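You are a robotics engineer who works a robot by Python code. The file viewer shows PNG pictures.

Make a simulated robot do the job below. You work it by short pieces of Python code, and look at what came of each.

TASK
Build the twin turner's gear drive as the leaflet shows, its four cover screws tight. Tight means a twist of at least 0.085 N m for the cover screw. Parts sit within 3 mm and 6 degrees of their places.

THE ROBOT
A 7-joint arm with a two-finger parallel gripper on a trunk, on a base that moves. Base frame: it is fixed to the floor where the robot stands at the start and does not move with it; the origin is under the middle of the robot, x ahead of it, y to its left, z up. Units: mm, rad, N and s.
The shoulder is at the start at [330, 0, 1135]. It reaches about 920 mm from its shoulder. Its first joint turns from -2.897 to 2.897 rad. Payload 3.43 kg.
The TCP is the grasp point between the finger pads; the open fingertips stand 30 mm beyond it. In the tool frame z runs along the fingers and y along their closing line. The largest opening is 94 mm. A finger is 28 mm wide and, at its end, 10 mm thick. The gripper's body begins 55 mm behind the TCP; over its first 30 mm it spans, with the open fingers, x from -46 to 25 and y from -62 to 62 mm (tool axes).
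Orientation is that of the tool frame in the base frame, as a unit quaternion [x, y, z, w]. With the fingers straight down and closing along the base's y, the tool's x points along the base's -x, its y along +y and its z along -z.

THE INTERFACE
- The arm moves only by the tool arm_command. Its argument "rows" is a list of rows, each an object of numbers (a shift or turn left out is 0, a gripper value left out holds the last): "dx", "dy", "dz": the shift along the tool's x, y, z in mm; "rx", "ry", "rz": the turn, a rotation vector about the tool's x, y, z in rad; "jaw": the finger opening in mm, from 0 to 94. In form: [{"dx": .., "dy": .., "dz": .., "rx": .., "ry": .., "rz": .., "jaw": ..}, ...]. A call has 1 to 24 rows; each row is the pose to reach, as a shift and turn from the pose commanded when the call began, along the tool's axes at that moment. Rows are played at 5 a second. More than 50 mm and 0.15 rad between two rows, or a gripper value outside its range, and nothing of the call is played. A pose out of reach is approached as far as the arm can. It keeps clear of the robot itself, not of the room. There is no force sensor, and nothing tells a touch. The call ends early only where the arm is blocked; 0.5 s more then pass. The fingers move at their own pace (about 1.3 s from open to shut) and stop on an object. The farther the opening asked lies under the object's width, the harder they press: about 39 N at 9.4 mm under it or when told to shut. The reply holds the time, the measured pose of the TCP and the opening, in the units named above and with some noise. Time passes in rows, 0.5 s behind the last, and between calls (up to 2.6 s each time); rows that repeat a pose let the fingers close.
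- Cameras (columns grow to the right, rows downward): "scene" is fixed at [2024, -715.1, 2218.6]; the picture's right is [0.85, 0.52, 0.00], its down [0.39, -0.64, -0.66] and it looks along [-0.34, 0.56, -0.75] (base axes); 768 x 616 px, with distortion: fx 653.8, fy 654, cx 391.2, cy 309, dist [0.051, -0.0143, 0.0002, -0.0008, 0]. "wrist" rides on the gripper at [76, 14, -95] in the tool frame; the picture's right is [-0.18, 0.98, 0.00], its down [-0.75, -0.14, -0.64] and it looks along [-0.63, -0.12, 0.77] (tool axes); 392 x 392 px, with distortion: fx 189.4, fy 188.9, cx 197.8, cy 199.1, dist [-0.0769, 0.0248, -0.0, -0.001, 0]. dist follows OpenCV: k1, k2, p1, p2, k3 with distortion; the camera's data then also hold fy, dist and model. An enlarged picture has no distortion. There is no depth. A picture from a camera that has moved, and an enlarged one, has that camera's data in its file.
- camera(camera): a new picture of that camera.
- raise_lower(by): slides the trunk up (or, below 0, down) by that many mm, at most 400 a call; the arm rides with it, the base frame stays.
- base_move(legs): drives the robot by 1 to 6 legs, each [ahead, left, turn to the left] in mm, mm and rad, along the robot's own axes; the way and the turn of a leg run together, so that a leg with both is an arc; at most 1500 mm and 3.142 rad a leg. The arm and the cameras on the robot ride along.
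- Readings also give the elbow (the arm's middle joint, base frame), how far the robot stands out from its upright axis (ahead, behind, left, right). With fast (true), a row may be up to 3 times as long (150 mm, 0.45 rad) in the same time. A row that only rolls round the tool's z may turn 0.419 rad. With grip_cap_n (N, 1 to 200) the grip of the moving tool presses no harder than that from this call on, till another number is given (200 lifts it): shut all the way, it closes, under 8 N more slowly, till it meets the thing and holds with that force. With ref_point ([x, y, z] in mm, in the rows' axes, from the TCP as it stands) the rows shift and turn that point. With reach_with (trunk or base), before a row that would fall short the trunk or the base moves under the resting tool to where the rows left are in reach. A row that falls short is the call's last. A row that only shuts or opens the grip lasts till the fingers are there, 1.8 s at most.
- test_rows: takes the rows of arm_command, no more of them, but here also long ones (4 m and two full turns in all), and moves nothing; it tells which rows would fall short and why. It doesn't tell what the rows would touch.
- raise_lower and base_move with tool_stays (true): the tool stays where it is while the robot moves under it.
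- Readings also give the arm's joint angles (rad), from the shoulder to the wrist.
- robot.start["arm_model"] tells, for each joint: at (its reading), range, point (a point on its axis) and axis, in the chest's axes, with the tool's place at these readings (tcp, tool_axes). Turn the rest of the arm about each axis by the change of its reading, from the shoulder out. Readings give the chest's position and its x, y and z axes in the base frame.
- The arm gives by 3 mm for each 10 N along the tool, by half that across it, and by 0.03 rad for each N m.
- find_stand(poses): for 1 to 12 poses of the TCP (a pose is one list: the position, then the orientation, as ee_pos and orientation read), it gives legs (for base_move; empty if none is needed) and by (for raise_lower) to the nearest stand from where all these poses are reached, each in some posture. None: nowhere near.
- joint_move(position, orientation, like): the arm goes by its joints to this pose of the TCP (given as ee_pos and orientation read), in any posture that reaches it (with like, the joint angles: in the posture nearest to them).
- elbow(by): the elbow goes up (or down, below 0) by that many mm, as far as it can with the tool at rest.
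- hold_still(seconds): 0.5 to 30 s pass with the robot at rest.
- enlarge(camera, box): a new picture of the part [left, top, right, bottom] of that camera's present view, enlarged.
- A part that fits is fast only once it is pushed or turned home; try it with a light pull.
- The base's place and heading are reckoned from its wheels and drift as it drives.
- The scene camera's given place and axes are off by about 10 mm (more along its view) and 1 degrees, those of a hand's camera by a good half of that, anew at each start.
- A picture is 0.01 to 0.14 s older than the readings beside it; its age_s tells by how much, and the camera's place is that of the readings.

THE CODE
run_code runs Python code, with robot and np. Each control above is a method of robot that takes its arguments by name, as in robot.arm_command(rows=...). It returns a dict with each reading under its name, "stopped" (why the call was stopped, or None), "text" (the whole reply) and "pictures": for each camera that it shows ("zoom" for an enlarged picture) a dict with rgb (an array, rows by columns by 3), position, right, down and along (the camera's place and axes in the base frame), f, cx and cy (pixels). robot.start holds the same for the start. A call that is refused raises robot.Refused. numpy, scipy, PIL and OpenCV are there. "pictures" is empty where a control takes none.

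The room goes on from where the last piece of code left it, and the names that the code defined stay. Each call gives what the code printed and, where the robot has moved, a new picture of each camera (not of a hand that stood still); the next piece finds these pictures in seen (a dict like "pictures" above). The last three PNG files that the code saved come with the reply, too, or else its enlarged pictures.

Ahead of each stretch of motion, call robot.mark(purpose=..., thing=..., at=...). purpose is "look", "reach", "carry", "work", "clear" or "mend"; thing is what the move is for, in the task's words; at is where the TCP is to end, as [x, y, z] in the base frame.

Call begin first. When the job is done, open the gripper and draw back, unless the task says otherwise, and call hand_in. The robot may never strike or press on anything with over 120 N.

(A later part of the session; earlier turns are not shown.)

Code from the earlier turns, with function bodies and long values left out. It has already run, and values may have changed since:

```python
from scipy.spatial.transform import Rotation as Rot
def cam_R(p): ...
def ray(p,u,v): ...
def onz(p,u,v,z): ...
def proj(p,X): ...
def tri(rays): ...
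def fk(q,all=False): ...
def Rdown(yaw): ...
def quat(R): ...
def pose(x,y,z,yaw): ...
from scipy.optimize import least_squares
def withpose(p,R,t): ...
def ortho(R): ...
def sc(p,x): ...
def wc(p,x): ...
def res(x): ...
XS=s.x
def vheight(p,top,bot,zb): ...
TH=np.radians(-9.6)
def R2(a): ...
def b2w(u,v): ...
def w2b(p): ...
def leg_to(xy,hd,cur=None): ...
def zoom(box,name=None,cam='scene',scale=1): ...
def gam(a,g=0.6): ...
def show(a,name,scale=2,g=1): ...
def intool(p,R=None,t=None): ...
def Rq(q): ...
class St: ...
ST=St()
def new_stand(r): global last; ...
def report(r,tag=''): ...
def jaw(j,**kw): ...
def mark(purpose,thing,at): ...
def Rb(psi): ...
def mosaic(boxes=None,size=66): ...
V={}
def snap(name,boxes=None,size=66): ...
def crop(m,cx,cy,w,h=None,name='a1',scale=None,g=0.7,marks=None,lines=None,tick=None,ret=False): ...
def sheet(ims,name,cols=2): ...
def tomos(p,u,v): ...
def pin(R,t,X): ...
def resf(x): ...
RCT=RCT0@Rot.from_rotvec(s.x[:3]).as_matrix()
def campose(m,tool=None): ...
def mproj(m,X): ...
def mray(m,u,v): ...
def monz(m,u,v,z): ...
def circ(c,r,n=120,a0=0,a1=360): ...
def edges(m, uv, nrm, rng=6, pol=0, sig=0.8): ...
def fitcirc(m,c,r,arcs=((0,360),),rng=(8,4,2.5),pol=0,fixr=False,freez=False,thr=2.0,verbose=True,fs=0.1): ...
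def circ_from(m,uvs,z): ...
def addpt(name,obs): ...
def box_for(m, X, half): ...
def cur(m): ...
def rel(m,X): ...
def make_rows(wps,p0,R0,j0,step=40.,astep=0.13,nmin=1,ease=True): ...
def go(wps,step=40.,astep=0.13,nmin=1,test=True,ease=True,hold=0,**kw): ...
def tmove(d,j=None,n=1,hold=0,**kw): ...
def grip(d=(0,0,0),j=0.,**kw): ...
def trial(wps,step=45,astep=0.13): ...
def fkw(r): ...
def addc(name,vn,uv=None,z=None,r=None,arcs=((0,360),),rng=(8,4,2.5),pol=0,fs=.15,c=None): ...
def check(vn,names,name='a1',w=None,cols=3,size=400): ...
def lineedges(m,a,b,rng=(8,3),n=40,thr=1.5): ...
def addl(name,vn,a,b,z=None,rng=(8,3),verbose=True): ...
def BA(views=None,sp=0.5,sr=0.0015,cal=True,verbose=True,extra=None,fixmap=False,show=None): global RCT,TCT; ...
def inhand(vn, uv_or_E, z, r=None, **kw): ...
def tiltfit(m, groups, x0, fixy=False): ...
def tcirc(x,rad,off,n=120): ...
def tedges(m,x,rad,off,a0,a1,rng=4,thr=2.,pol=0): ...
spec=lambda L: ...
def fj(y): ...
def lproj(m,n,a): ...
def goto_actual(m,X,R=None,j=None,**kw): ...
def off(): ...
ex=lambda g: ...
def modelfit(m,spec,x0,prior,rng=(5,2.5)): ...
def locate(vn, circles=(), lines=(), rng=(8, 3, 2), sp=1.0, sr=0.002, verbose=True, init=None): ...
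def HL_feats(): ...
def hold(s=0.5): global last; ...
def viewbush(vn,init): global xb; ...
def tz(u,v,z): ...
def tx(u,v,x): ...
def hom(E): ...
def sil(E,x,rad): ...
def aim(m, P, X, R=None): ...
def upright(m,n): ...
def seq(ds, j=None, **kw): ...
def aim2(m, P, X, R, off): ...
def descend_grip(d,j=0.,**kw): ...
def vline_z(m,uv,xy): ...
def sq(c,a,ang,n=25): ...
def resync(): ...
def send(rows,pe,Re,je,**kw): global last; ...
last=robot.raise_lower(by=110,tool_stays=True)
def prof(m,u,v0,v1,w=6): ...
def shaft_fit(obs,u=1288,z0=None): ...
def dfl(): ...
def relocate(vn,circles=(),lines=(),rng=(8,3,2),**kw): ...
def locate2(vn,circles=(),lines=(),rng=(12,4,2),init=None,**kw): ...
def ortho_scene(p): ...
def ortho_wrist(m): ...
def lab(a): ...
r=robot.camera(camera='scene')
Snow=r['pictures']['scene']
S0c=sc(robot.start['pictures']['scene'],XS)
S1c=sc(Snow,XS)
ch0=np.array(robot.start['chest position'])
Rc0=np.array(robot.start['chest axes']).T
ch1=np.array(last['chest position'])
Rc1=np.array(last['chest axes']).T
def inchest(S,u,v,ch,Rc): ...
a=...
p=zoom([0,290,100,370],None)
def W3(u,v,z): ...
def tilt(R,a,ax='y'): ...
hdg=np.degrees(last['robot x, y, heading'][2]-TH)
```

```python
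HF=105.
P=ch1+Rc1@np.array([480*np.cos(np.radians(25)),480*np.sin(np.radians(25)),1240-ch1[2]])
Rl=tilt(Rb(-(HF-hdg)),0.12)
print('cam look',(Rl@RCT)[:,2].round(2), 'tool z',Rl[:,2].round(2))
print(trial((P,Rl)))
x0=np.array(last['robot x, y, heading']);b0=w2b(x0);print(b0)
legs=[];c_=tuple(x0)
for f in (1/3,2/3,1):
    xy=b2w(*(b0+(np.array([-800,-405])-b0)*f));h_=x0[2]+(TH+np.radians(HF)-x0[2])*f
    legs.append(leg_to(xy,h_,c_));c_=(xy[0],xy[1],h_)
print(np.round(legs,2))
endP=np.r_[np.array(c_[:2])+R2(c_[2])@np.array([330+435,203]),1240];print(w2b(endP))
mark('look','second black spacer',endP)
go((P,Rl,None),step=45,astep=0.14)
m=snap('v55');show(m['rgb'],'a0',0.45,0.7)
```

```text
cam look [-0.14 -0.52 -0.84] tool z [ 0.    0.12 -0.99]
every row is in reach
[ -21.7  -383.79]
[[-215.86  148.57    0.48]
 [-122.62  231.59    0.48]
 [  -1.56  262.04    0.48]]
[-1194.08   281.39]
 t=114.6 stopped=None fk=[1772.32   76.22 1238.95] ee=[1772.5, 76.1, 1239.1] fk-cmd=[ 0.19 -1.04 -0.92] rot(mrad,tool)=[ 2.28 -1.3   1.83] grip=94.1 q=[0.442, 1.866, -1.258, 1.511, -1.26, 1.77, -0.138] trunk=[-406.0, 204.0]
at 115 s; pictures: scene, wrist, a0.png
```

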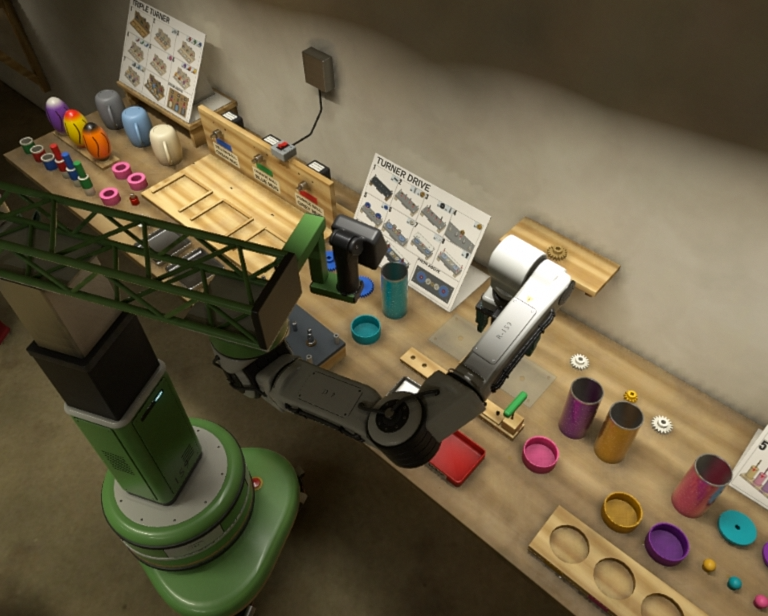

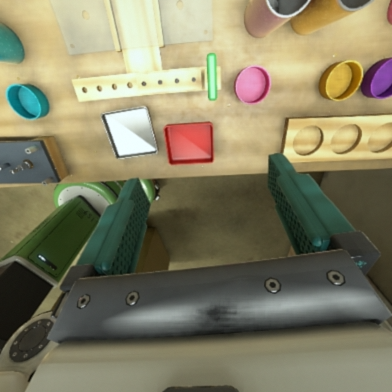

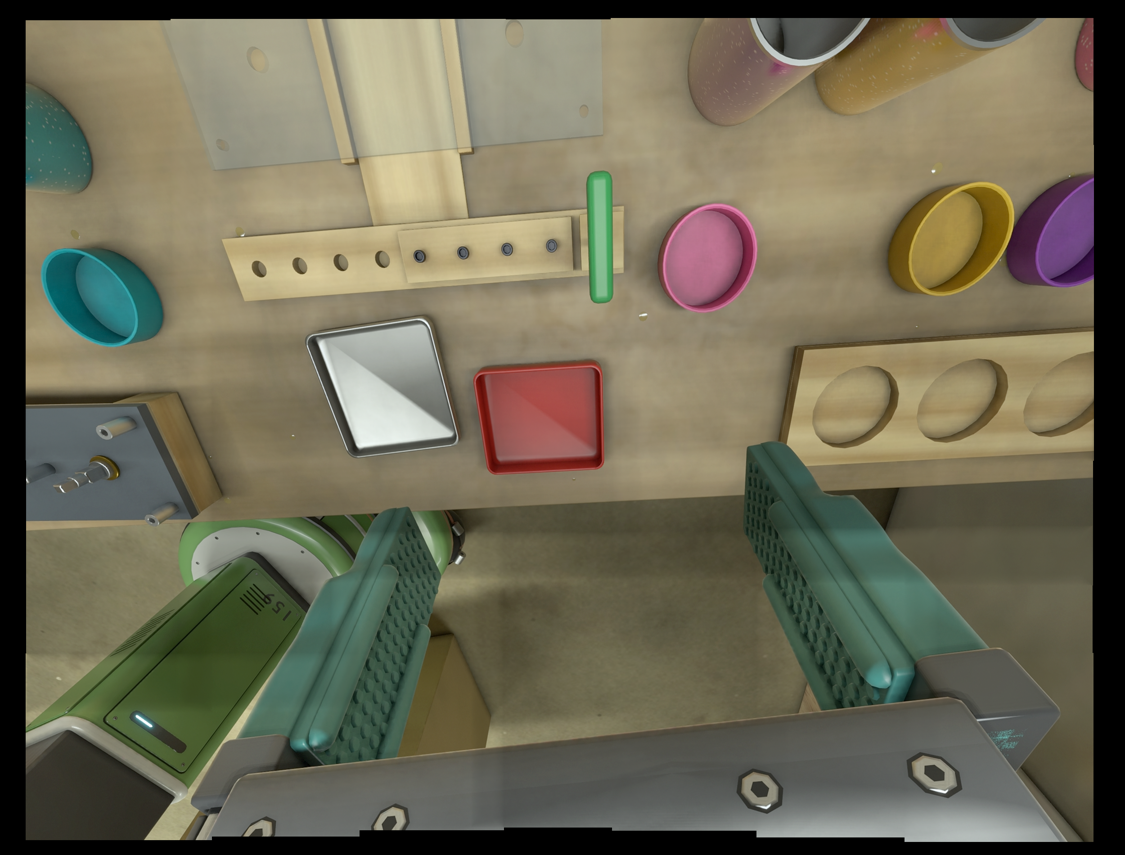

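```python
standA=np.array(last['robot x, y, heading'])
r=robot.base_move(legs=legs);print(r['text']);new_stand(r)
m=snap('v56');show(m['rgb'],'a0',0.55,0.7)
```

```text
time: 120.2
ee_pos: [51.4, 575.7, 1239.7]
orientation: [0.089, 0.994, 0.003, -0.059]
grip_width: 94.1
joint angles: [0.442, 1.866, -1.258, 1.508, -1.26, 1.77, -0.141]
elbow: [380.1, 502.1, 1330.1]
trunk travel left (down, up): [-405.0, 205.0]
robot x, y, heading: [315.7, -171.2, 1.656]
stands out: [869.0, 450.0, 325.0, 317.0]
chest position: [288.4, 158.8, 1209.9]
chest axes: [[-0.0849, 0.9964, -0.0002], [-0.9964, -0.0849, -0.0001], [-0.0002, 0.0002, 1.0]]
at 120 s; pictures: scene, wrist, a0.png
```

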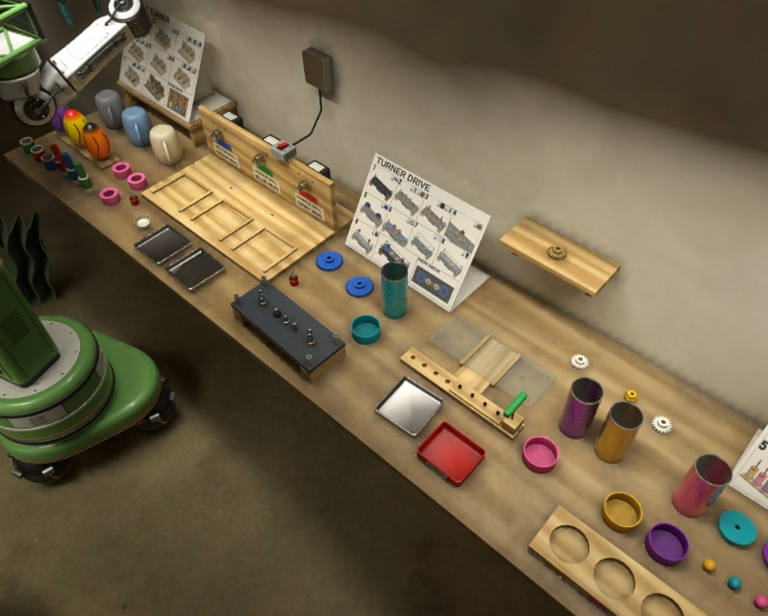

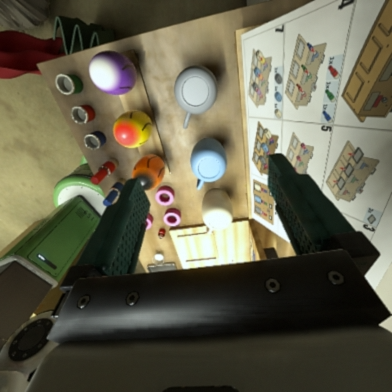

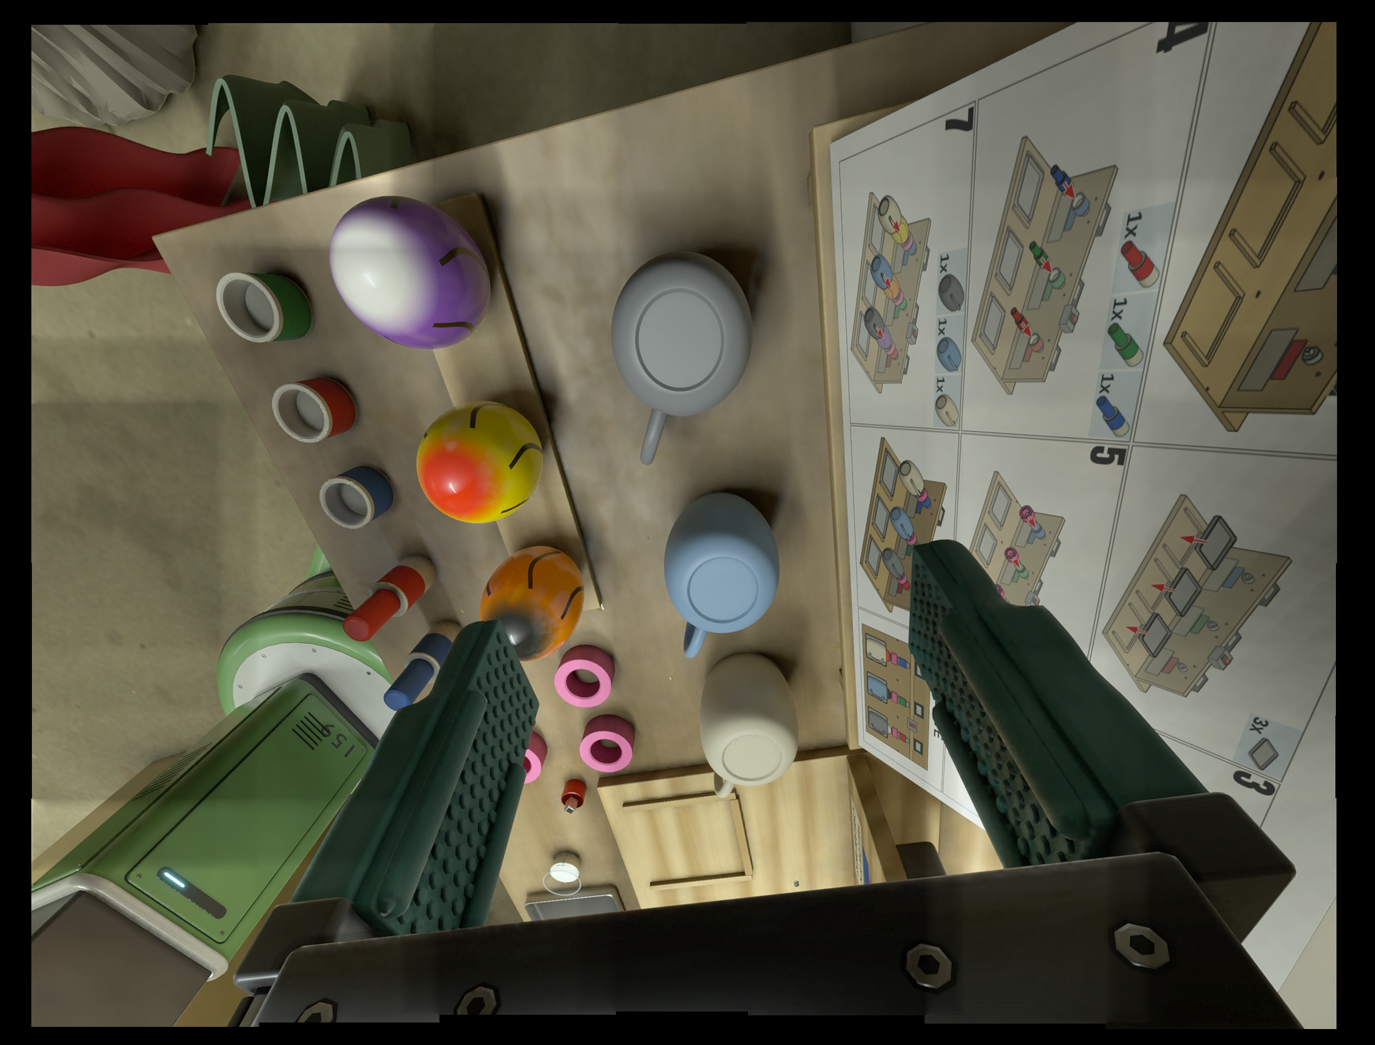

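```python
p=zoom([200,250,360,378],None);show(p['rgb'],'a0',1.6,0.6);zH=p
p=zoom([300,170,460,298],None);show(p['rgb'],'a1',1.4,0.7)
p=zoom([420,200,640,376],None);show(p['rgb'],'a2',1.4,0.7)
```

```text
at 120 s; pictures: a0.png, a1.png, a2.png
```

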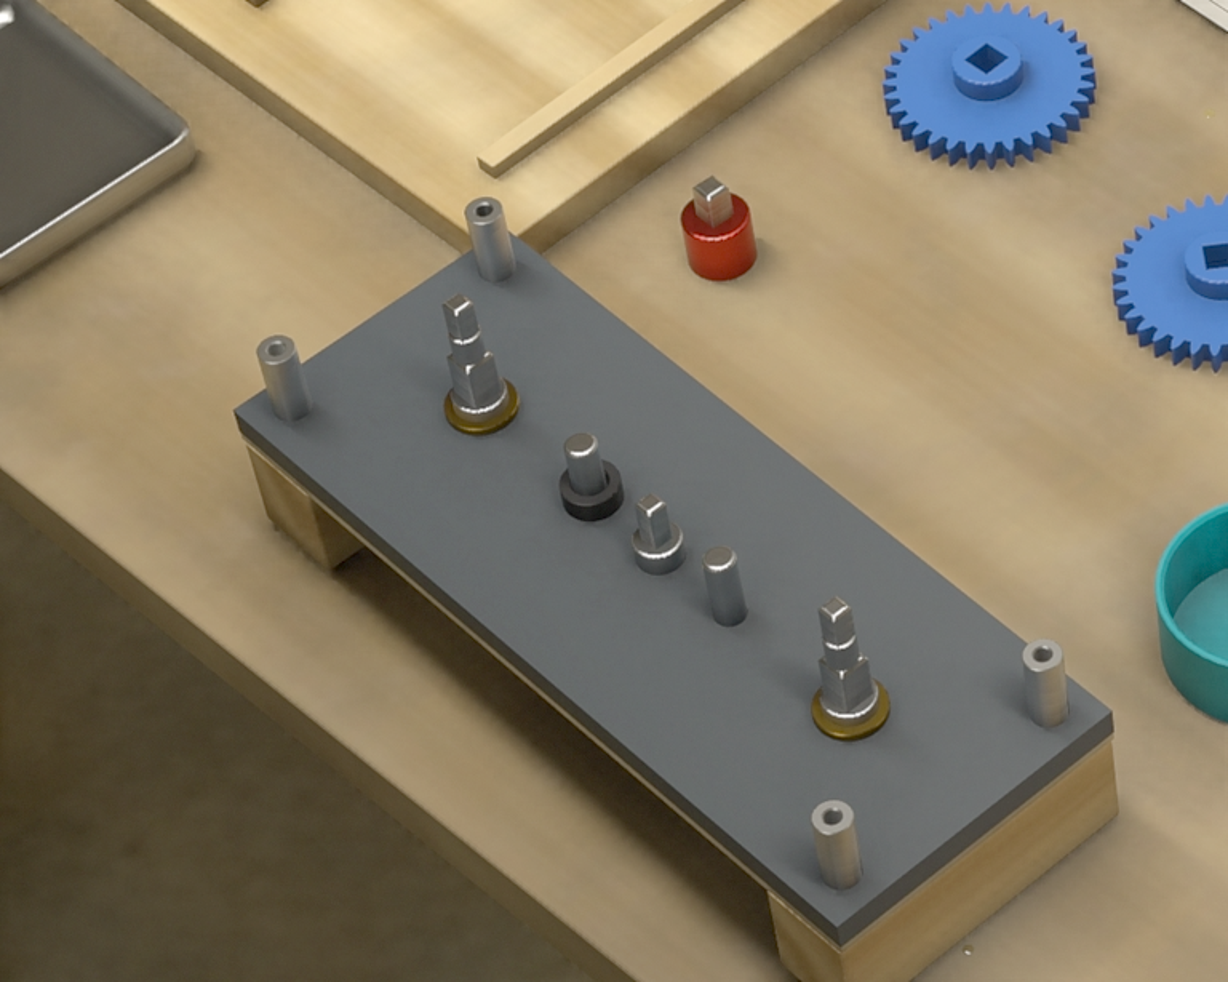

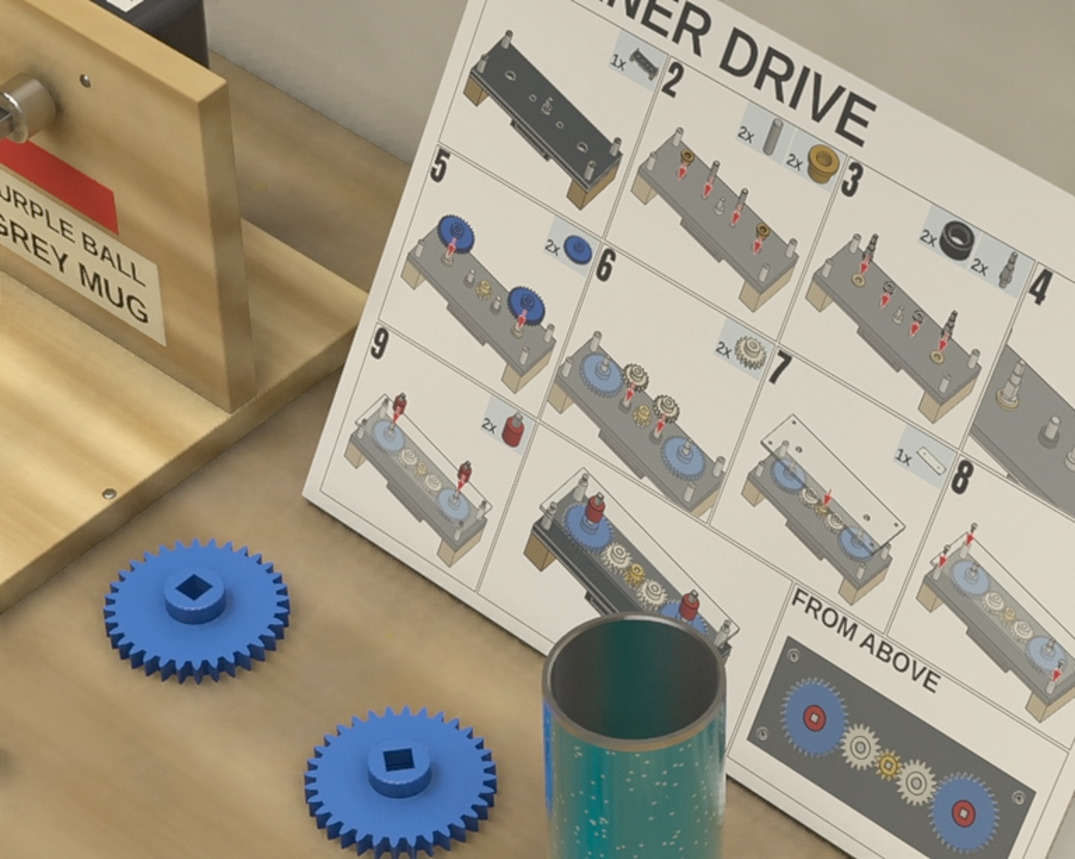

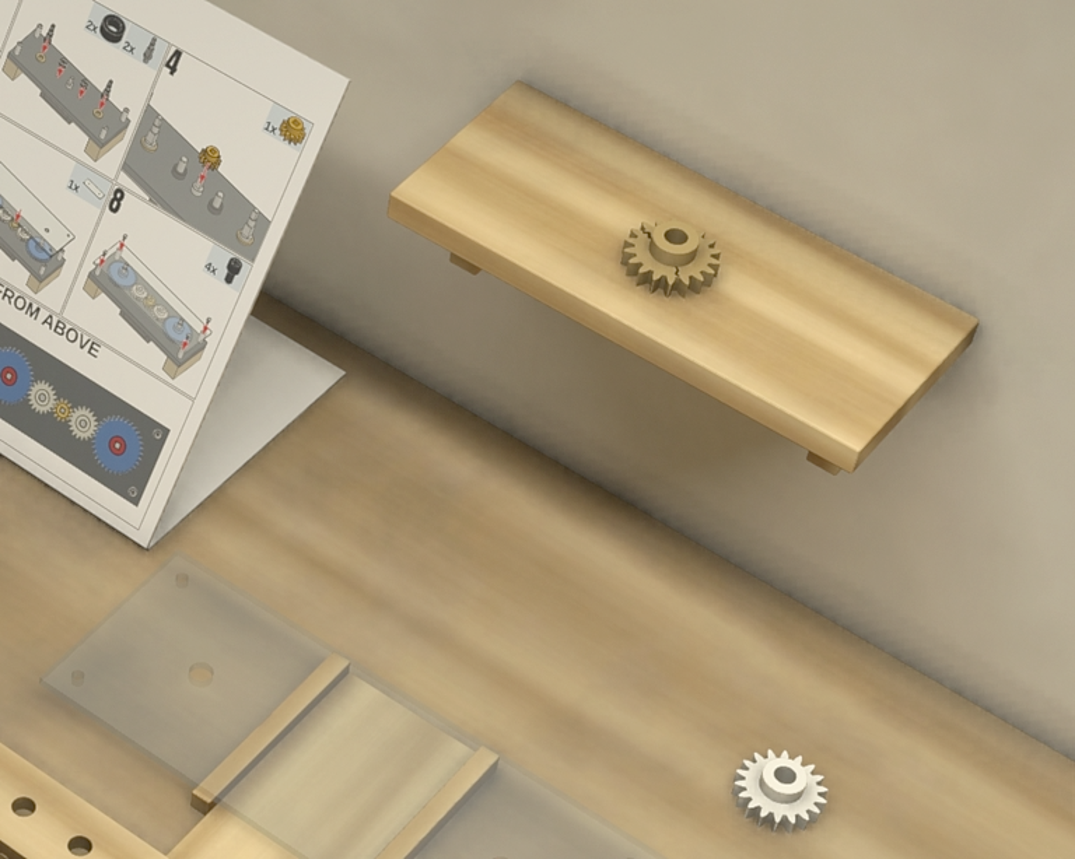

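```python
p=zoom([225,310,315,382],None);show(p['rgb'],'a0',1.4,0.35)
m=V['v56']
crop(m,1100,1350,500,400,'a1',g=0.55)
crop(m,1600,1450,700,500,'a2',g=0.5)
```

```text
at 120 s; pictures: a0.png, a1.png, a2.png
```

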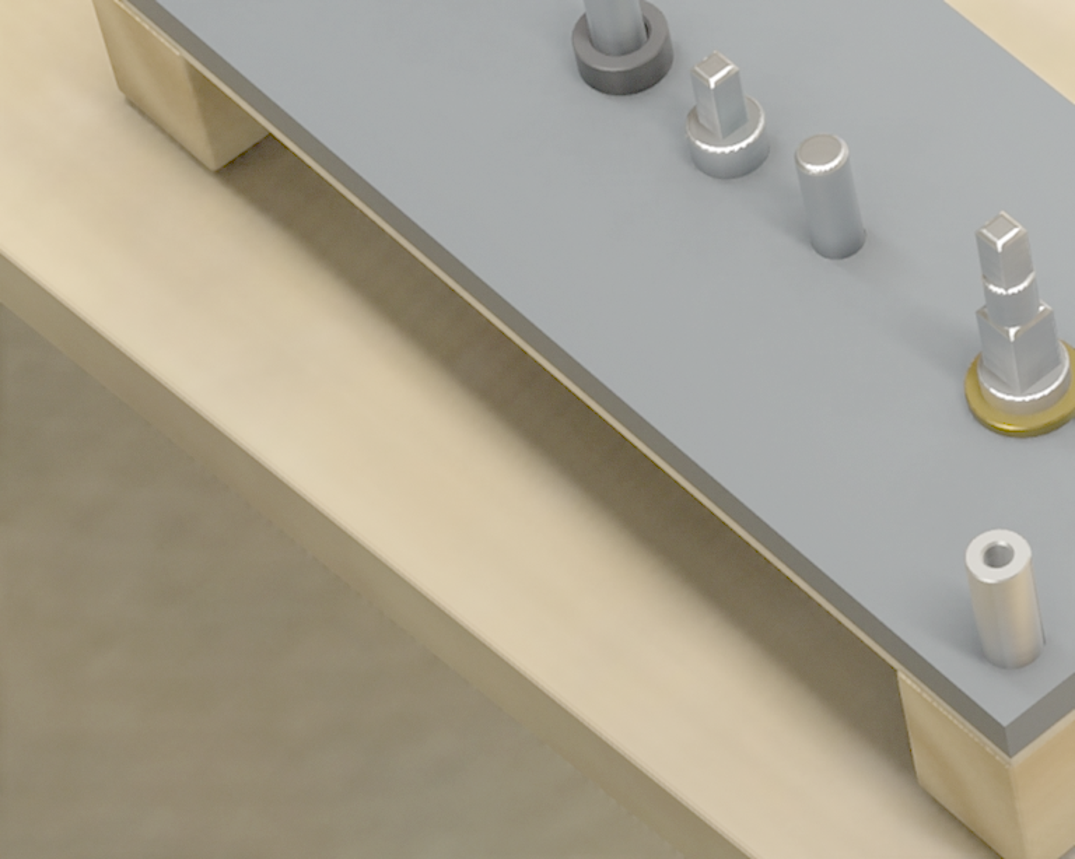

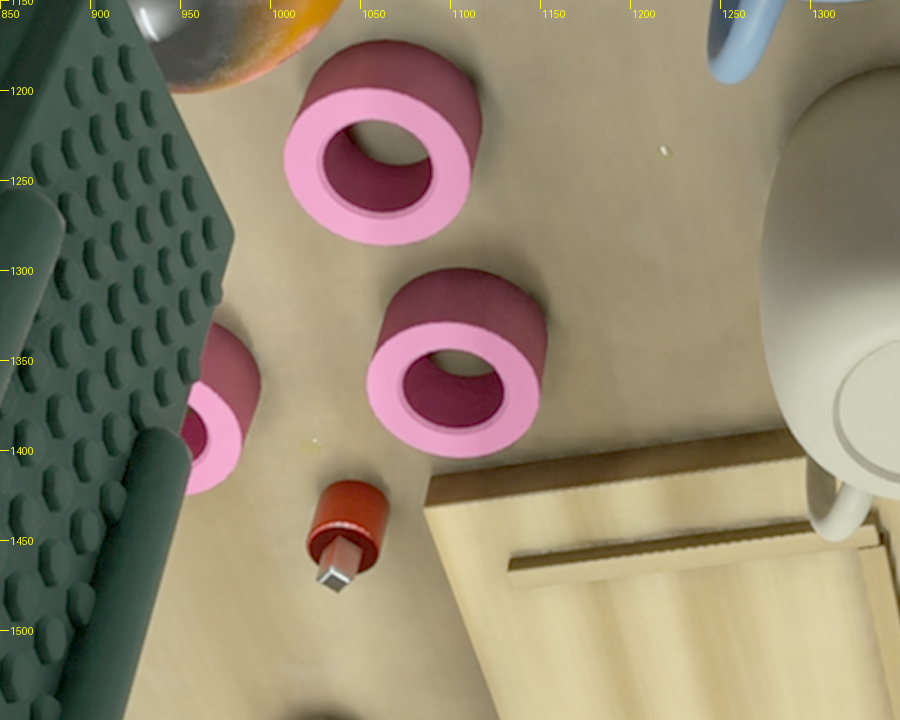

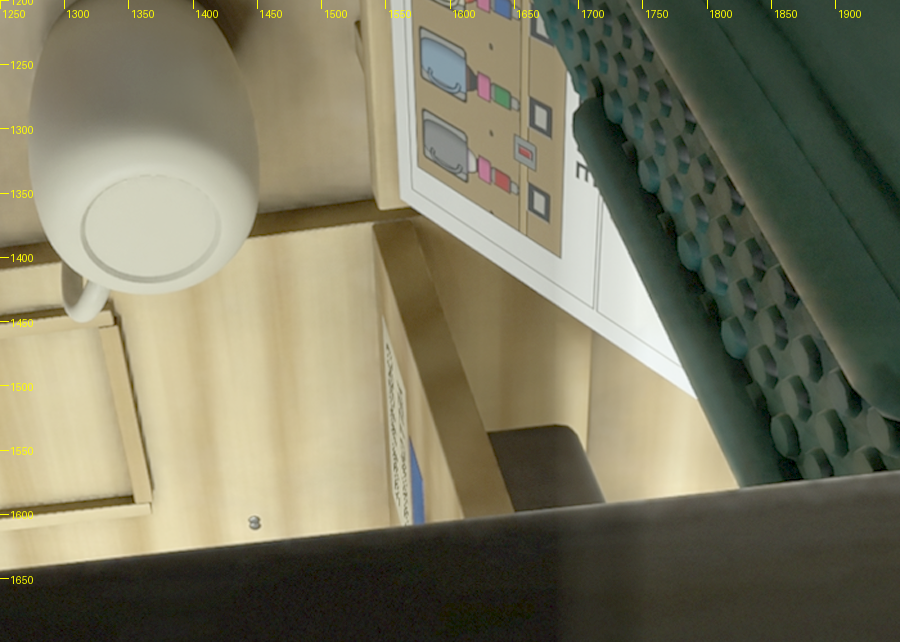

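```python
m=V['v56']
# leaflet top right corner by triangulation is not in the wrist view; use plane u=const of its right edge
B=onz(S1c,189,122,900);print('foot R',w2b(B))
def on_u(S,uv,u):
    o,r=ray(S,*uv);n=np.r_[R2(TH)[:,0],0];t=(u-w2b(o)[0])/(r@n);X=o+r*t;return np.r_[w2b(X),X[2]].round()
def on_v(S,uv,v):
    o,r=ray(S,*uv);n=np.r_[R2(TH)[:,1],0];t=(v-w2b(o)[1])/(r@n);X=o+r*t;return np.r_[w2b(X),X[2]].round()
print('top R',on_u(S1c,(207,34),w2b(B)[0]))
print('wall box',on_v(S1c,(303,50),545),on_v(S1c,(325,92),545))
B2=onz(S1c,449,310,800);print('drive leaflet foot',w2b(B2),on_u(S1c,(490,215),w2b(B2)[0]))
print(w2b(ST.p),ST.p[2])
# registration check: bench corner and mugs in wrist picture
for nm,uv,z in [('corner',(152/.55,237/.55),800),('board corner',(1086,1430),818),('coupler',(1043,1440),805)]:
    print(nm,w2b(monz(m,*uv,z)).round())
print('scene board corner',w2b(onz(S1c,142,193,818)).round(),'coupler',w2b(onz(S1c,134.5,202,805)).round())
print(trial((W3(-885,400,1280),Rb(0))))
```

```text
foot R [-924.91  380.76]
top R [-925.  535. 1161.]
wall box [-450.  545. 1265.] [-371.  545. 1161.]
drive leaflet foot [272.57 370.49] [ 273.  523. 1057.]
[-1169.93   293.23] 1239.7493677894097
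corner [-1363.   -86.]
board corner [-796.   93.]
coupler [-782.   56.]
scene board corner [-817.   83.] coupler [-812.   46.]
every row is in reach
at 120 s; pictures: scene, wrist
```

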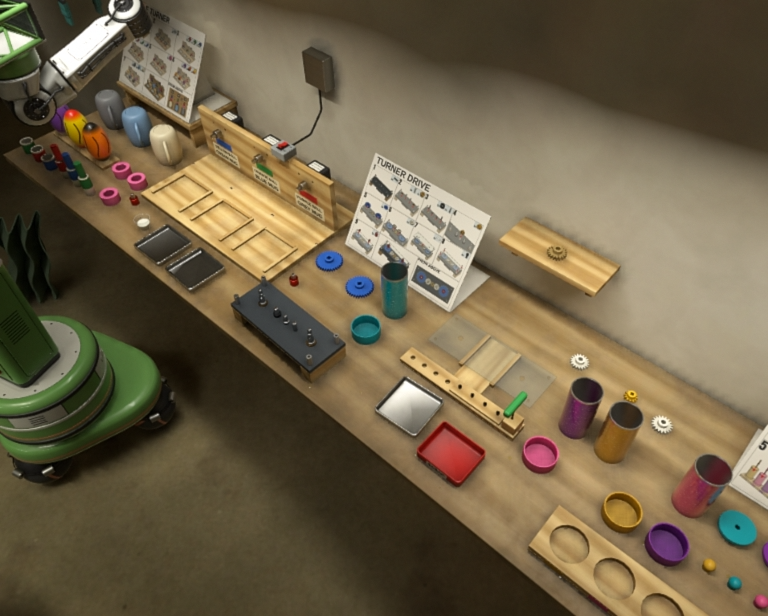

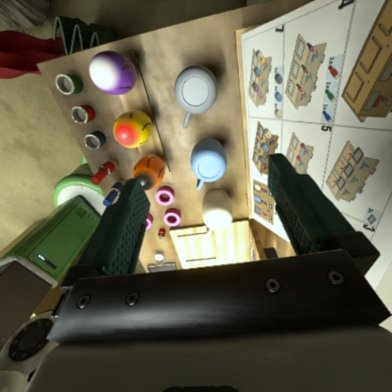

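```python
P=W3(-815,425,1250)
mark('look','second black spacer',P)
go((P,Rb(0),None),step=45)
m=snap('v57');show(m['rgb'],'a0',0.55,0.7)
```

```text
t=123.3 stopped=None fk=[ 422.55  647.77 1247.22] ee=[422.4, 647.8, 1248.0] fk-cmd=[-1.24  0.81 -2.78] rot(mrad,tool)=[2.77 0.91 0.72] grip=94.1 q=[1.108, 1.918, -1.339, 1.319, -1.276, 1.871, -1.021] trunk=[-405.0, 205.0]
at 123 s; pictures: scene, wrist, a0.png
```

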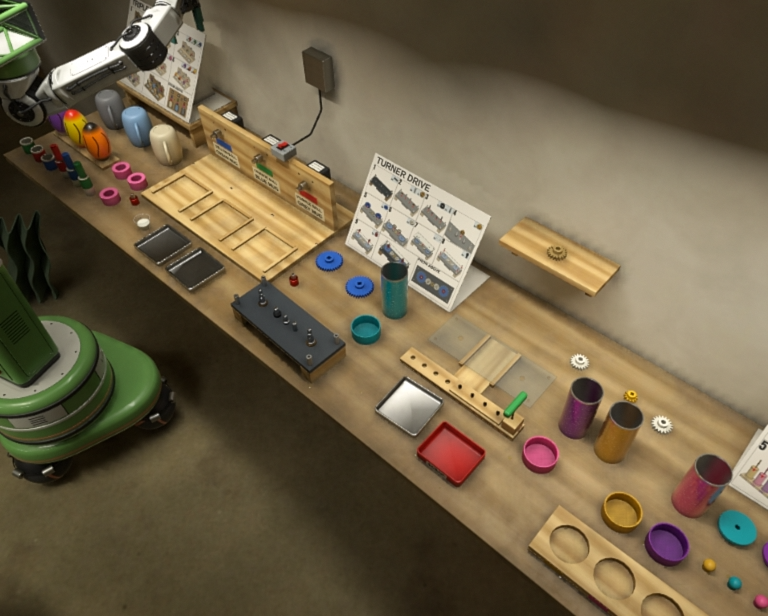

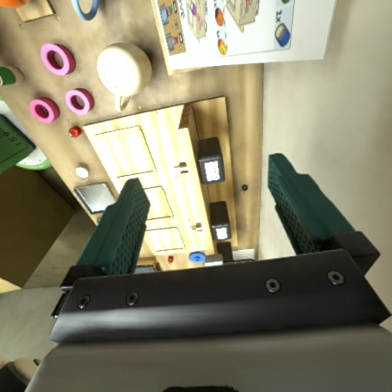

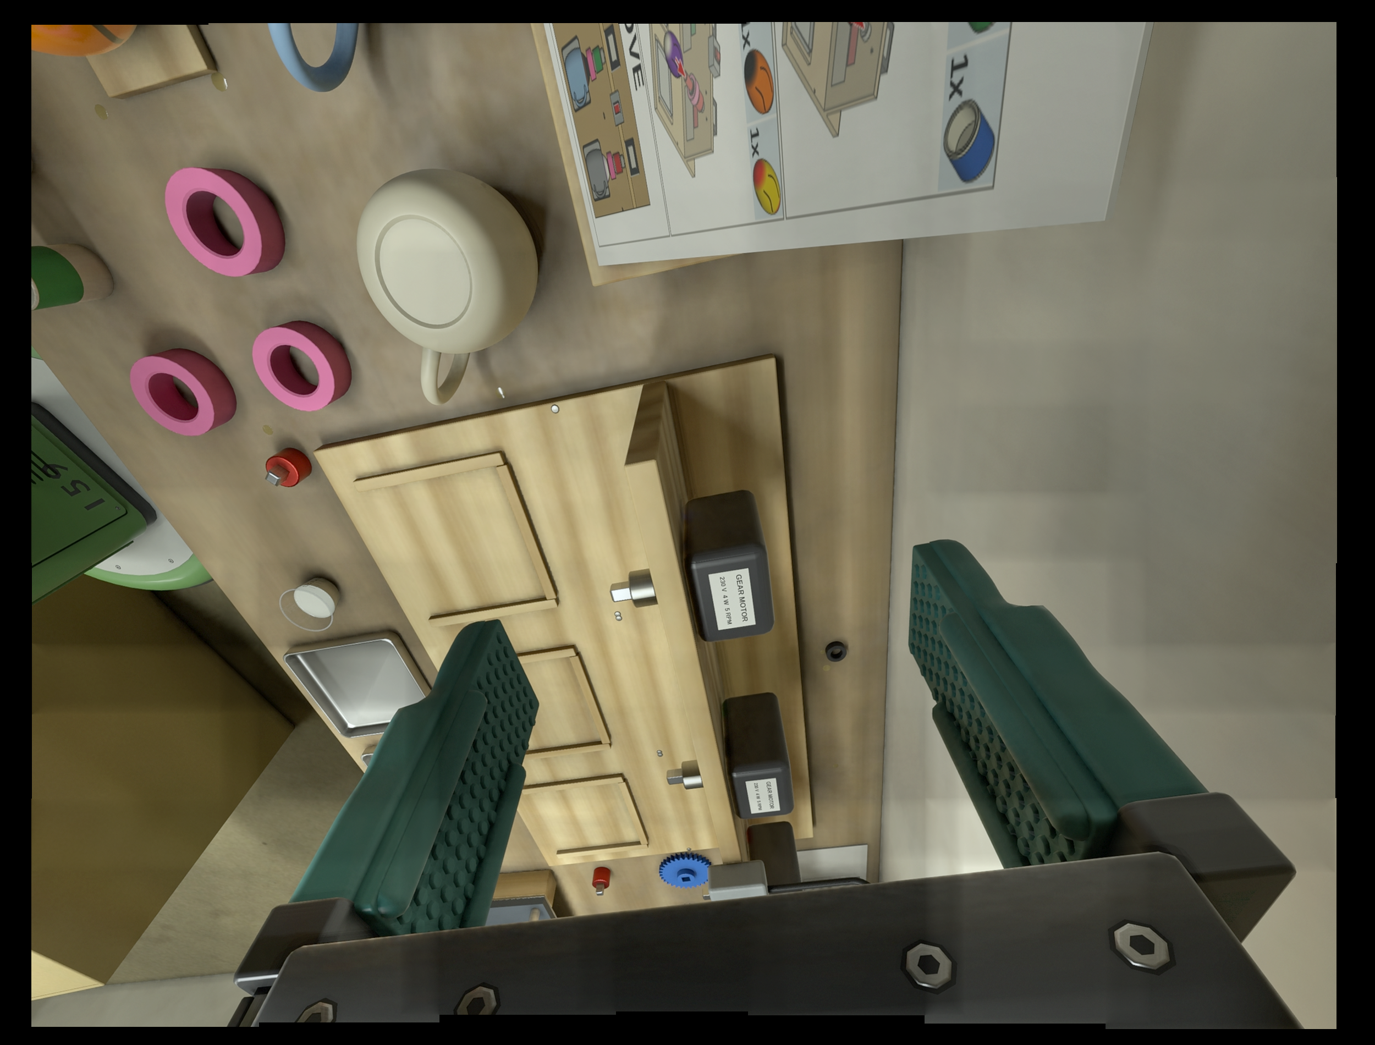

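```python
m=V['v57']
crop(m,1450,1250,560,800,'a0',g=0.6)
crop(m,1520,1184,100,100,'a1',g=0.6)
p=zoom([195,85,345,205],None);show(p['rgb'],'a2',1.5,0.7);zM=p
def bb(X): return np.r_[w2b(X),X[2]].round(1)
for nm,uv,z in [('spacer',(1520,1184),810),('wall a',(902/.55,245/.55),800.5),('wall b',(880/.55,845/.55),800.5),('board back a',(775/.55,356/.55),818),('board back b',(813/.55,835/.55),818),('board front',(315/.55,450/.55),818)]:
    print(nm,bb(monz(m,*uv,z)))
print(bb(campose(m)[1]))
```

```text
spacer [-489.8  522.4  810. ]
wall a [-841.8  583.9  800.5]
wall b [-106.1  576.1  800.5]
board back a [-791.5  484.7  818. ]
board back b [-174.4  477.4  818. ]
board front [-795.6   92.4  818. ]
[-898.1  436.5 1337.6]
at 123 s; pictures: a0.png, a1.png, a2.png
```

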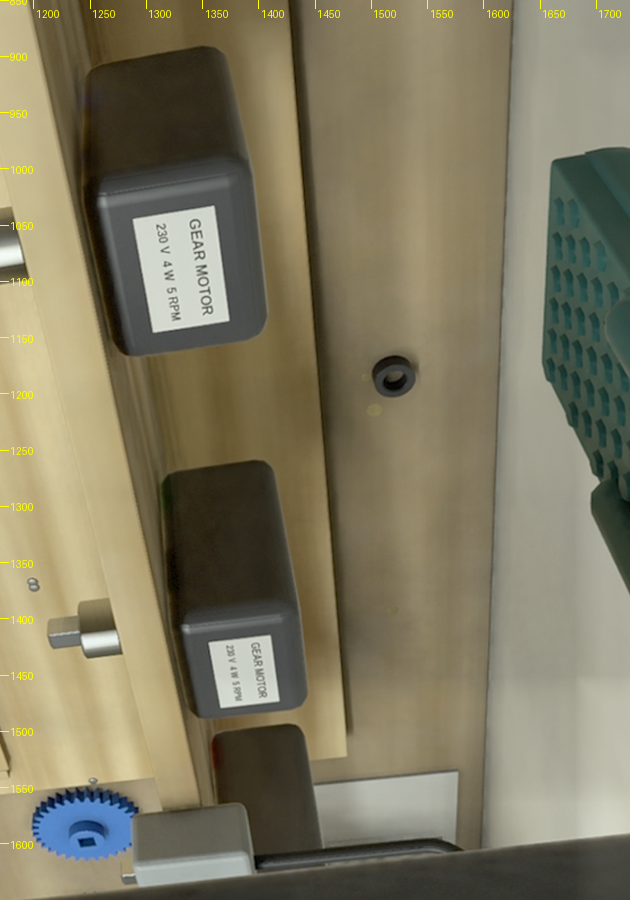

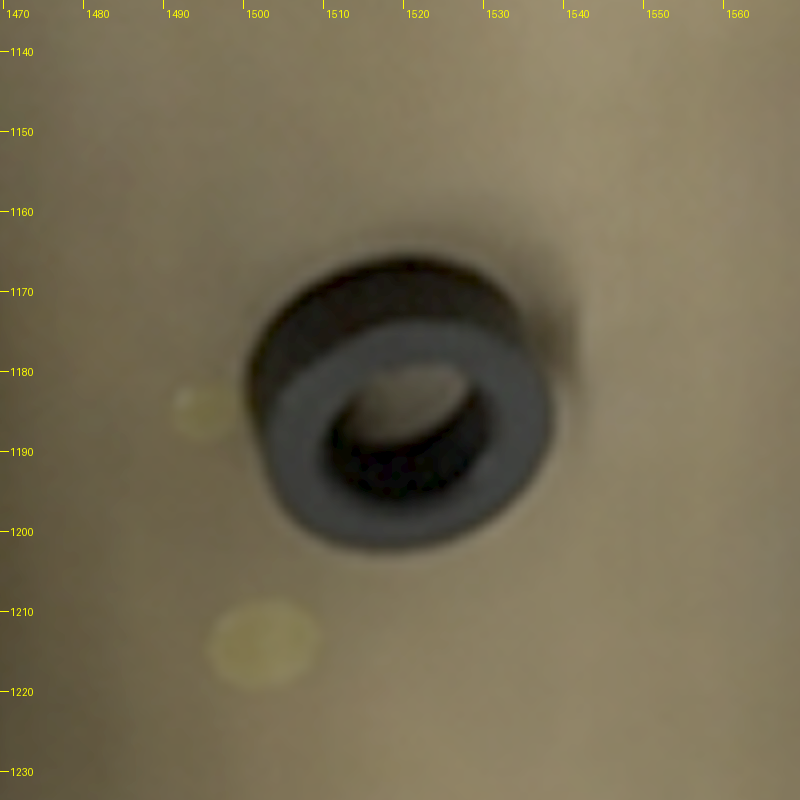

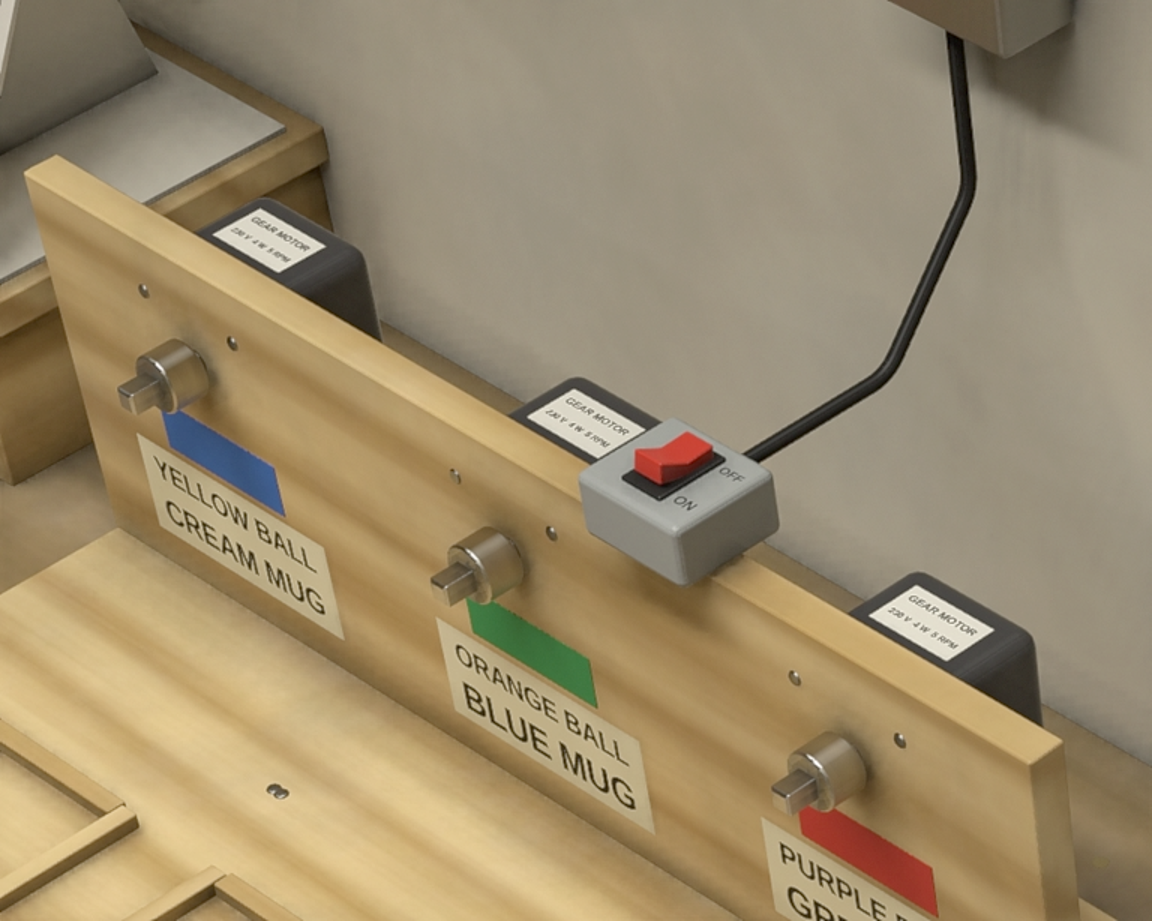

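```python
m=V['v57']
crop(m,1300,950,450,650,'a0',g=0.6)
crop(m,1400,1430,420,420,'a1',g=0.6)
print(robot.start['arm_model'])
```

```text
{'at': [1.14738, 1.68808, -1.3933, 1.88373, -1.40324, 1.70152, -2.38412], 'range': [[-2.86234, 2.86234], [-1.15192, 2.16421], [-2.56563, 2.56563], [0.03491, 2.56563], [-2.86234, 2.86234], [-2.00713, 2.00713], [-3.00197, 3.00197]], 'point': [[-0.2, 0.1, 100.3], [-0.2, 0.1, 0.3], [45.2, -100.7, 13.3], [184.5, -320.0, 50.3], [285.1, -275.7, 70.3], [401.8, -76.3, 99.6], [401.9, -76.3, 29.6]], 'axis': [[0.0002, 0.0, -1.0], [-0.9117, -0.4108, -0.0002], [0.408, -0.9055, 0.1171], [-0.2085, 0.0324, 0.9775], [0.7201, 0.6814, 0.131], [-0.6873, 0.7263, 0.0], [0.0004, 0.0004, -1.0]], 'slides': [False, False, False, False, False, False, False], 'tcp': [401.9, -76.2, -105.4], 'tool_axes': [[-1.0, -0.0004, -0.0004], [-0.0004, 1.0, 0.0004], [0.0004, 0.0004, -1.0]]}
at 123 s; pictures: a0.png, a1.png
```

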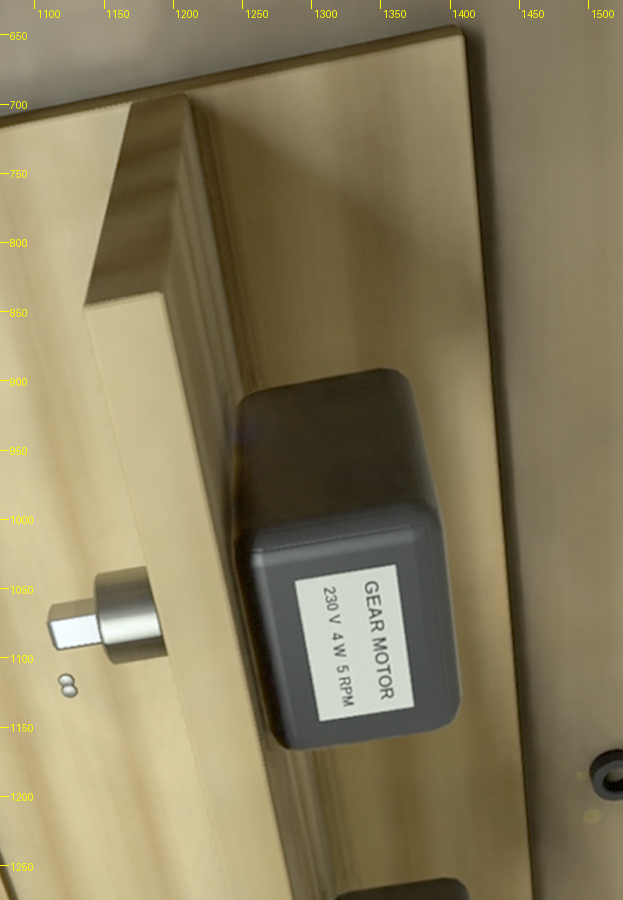

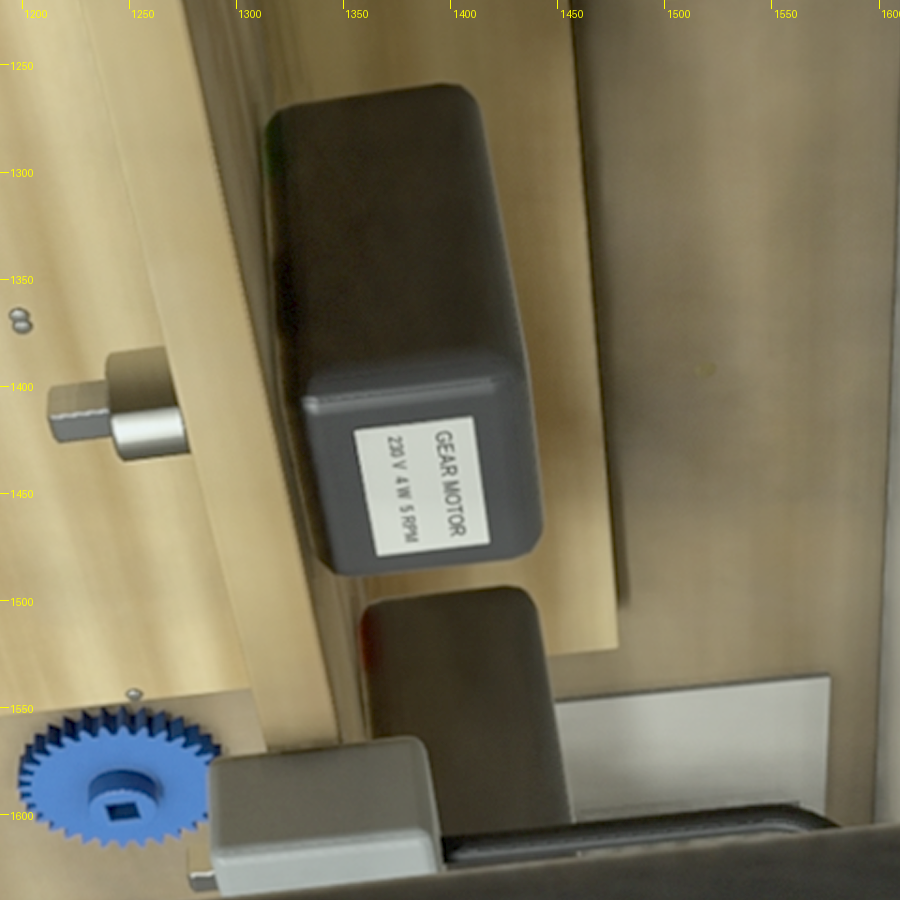

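```python
Z=sc(zM,XS)
def zs_px(x,y): return (x+0.5)/1.5-0.5,(y+0.5)/1.5-0.5
pairs={'upLF':((1137,845),(25,172)),'upLB':((1192,836),(57,156)),
'm1LF':((1289,1043),(214,235)),'m1LB':((1361,1033),(258,207)),'m1RB':((1373,1135),(326,245)),'m1RF':((1306,1144),(281,274)),
'm2LF':((1355,1421),(527,416)),'m2LB':((1410,1415),(571,387)),'m2RB':((1418,1473),(646,430)),'m2RF':((1366,1479),(602,458)),
'upbot':((1168,700),(118,528)),'swLF':((1292,1620),(581,478))}
RW={k:mray(m,*a) for k,(a,b) in pairs.items()};RS={k:ray(Z,*zs_px(*b)) for k,(a,b) in pairs.items()}
def tfs(x,o,r):
    Rz=Rot.from_euler('z',x[2]).as_matrix();c=np.array([500,600,0.]);return Rz@(o-c)+c+[x[0],x[1],0],Rz@r
def rs_(x):
    out=[]
    for k in pairs:
        o,r=tfs(x,*RS[k]);X,e=tri([RW[k],(o,r)]);n=np.cross(RW[k][1],r);out.append((o-RW[k][0])@n/np.linalg.norm(n))
        if k=='upbot': out.append((X[2]-814)*0.5)
    o,r=tfs(x,*ray(S1c,142,193));A=o+r*(814-o[2])/r[2];out+=list((A-monz(m,315/.55,450/.55,814))[:2]*0.3)
    o,r=tfs(x,*ray(S1c,329,259.5));A=o+r*(816-o[2])/r[2];out+=list((A-monz(m,1247,1597,816))[:2]*0.3)
    return out
s=least_squares(rs_,[20,5,0]);print(s.x,np.round(s.fun,1))
for k in pairs: print(k,bb(tri([RW[k],tfs(s.x,*RS[k])])[0]))
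XO=s.x
def won_v(uv,v):
    o,r=mray(m,*uv);n=np.r_[R2(TH)[:,1],0];t=(v-w2b(o)[1])/(r@n);return bb(o+r*t)
def son(uv,ax,val,S=Z,f=zs_px):
    o,r=tfs(XO,*ray(S,*f(*uv)));n=np.r_[R2(TH)[:,ax],0];t=(val-w2b(o)[ax])/(r@n);return bb(o+r*t)
```

```text
[33.51 -0.97 -0.02] [-1.  -0.9 -0.2 -0.8  0.8  0.7  0.7 -0.3  0.4  1.5  0.5  2.3 -1.3  0.3  0.5  2.  -2.3]
upLF [-792.4  380.  1004.6]
upLB [-791.8  397.2 1004.7]
m1LF [-709.1  413.6  990.9]
m1LB [-709.2  439.2  992.5]
m1RB [-664.3  438.9  991.7]
m1RF [-664.1  413.   990.1]
m2LF [-502.1  410.7  990.3]
m2LB [-502.7  436.6  991.2]
m2RB [-456.9  436.5  989.9]
m2RF [-456.4  410.7  989.7]
upbot [-791.3  378.9  818.6]
swLF [-403.8  361.2 1030.9]
at 123 s; pictures: none, as the robot has not moved
```

```python
print('m1 top back-left',bb(monz(m,1388,1000,985)),'m1 top back right',bb(monz(m,1407,1140,985)))
print('m2 top back-left',bb(monz(m,1434,1390,985)),'m2 back right',bb(monz(m,1443,1470,985)),'m2 right edge',bb(monz(m,1400,1483,988)))
def won_u(uv,u):
    o,r=mray(m,*uv);n=np.r_[R2(TH)[:,0],0];t=(u-w2b(o)[0])/(r@n);return bb(o+r*t)
print('m1 bottom',won_u((1310,898),-720),won_u((1370,905),-720));print('m2 bottom',won_u((1360,1263),-512),won_u((1411,1272),-512))
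for uv in [(745,462),(880,377),(966,190),(955,35)]: print('lead',son(uv,0,-378))
print('switch',son((680,585),0,-352),son((778,510),0,-352))
f1=lambda x,y:(x,y)
print('wallbox',[son(uv,1,540,S1c,f1) for uv in [(303,51),(305,82),(324,92),(322,58)]],son((332,86),1,580,S1c,f1))
pz=zoom([110,0,230,96],None);show(pz['rgb'],'a0',1.2,0.7)
mm=snap('tmp',[(0,230,392,392)]);show(mm['rgb'][1100:],'a1',0.5,0.7)
```

```text
m1 top back-left [-716.   450.7  985. ] m1 top back right [-655.2  451.4  985. ]
m2 top back-left [-510.9  449.6  985. ] m2 back right [-450.7  449.1  985. ] m2 right edge [-448.3  426.6  988. ]
m1 bottom [-720.   427.4  889.7] [-720.   451.3  908.7]
m2 bottom [-512.   422.1  886.8] [-512.   448.5  900.2]
lead [-378.   423.5 1016.6]
lead [-378.   500.1 1017.4]
lead [-378.   557.9 1077. ]
lead [-378.   560.4 1145.7]
switch [-352.   361.1 1003.3] [-352.   416.  1009.3]
wallbox [array([-409. ,  540. , 1265.6]), array([-416.9,  540. , 1164.8]), array([-335.7,  540. , 1162.5]), array([-330. ,  540. , 1271.3])] [-341.1  580.  1162.4]
at 123 s; pictures: a0.png, a1.png
```

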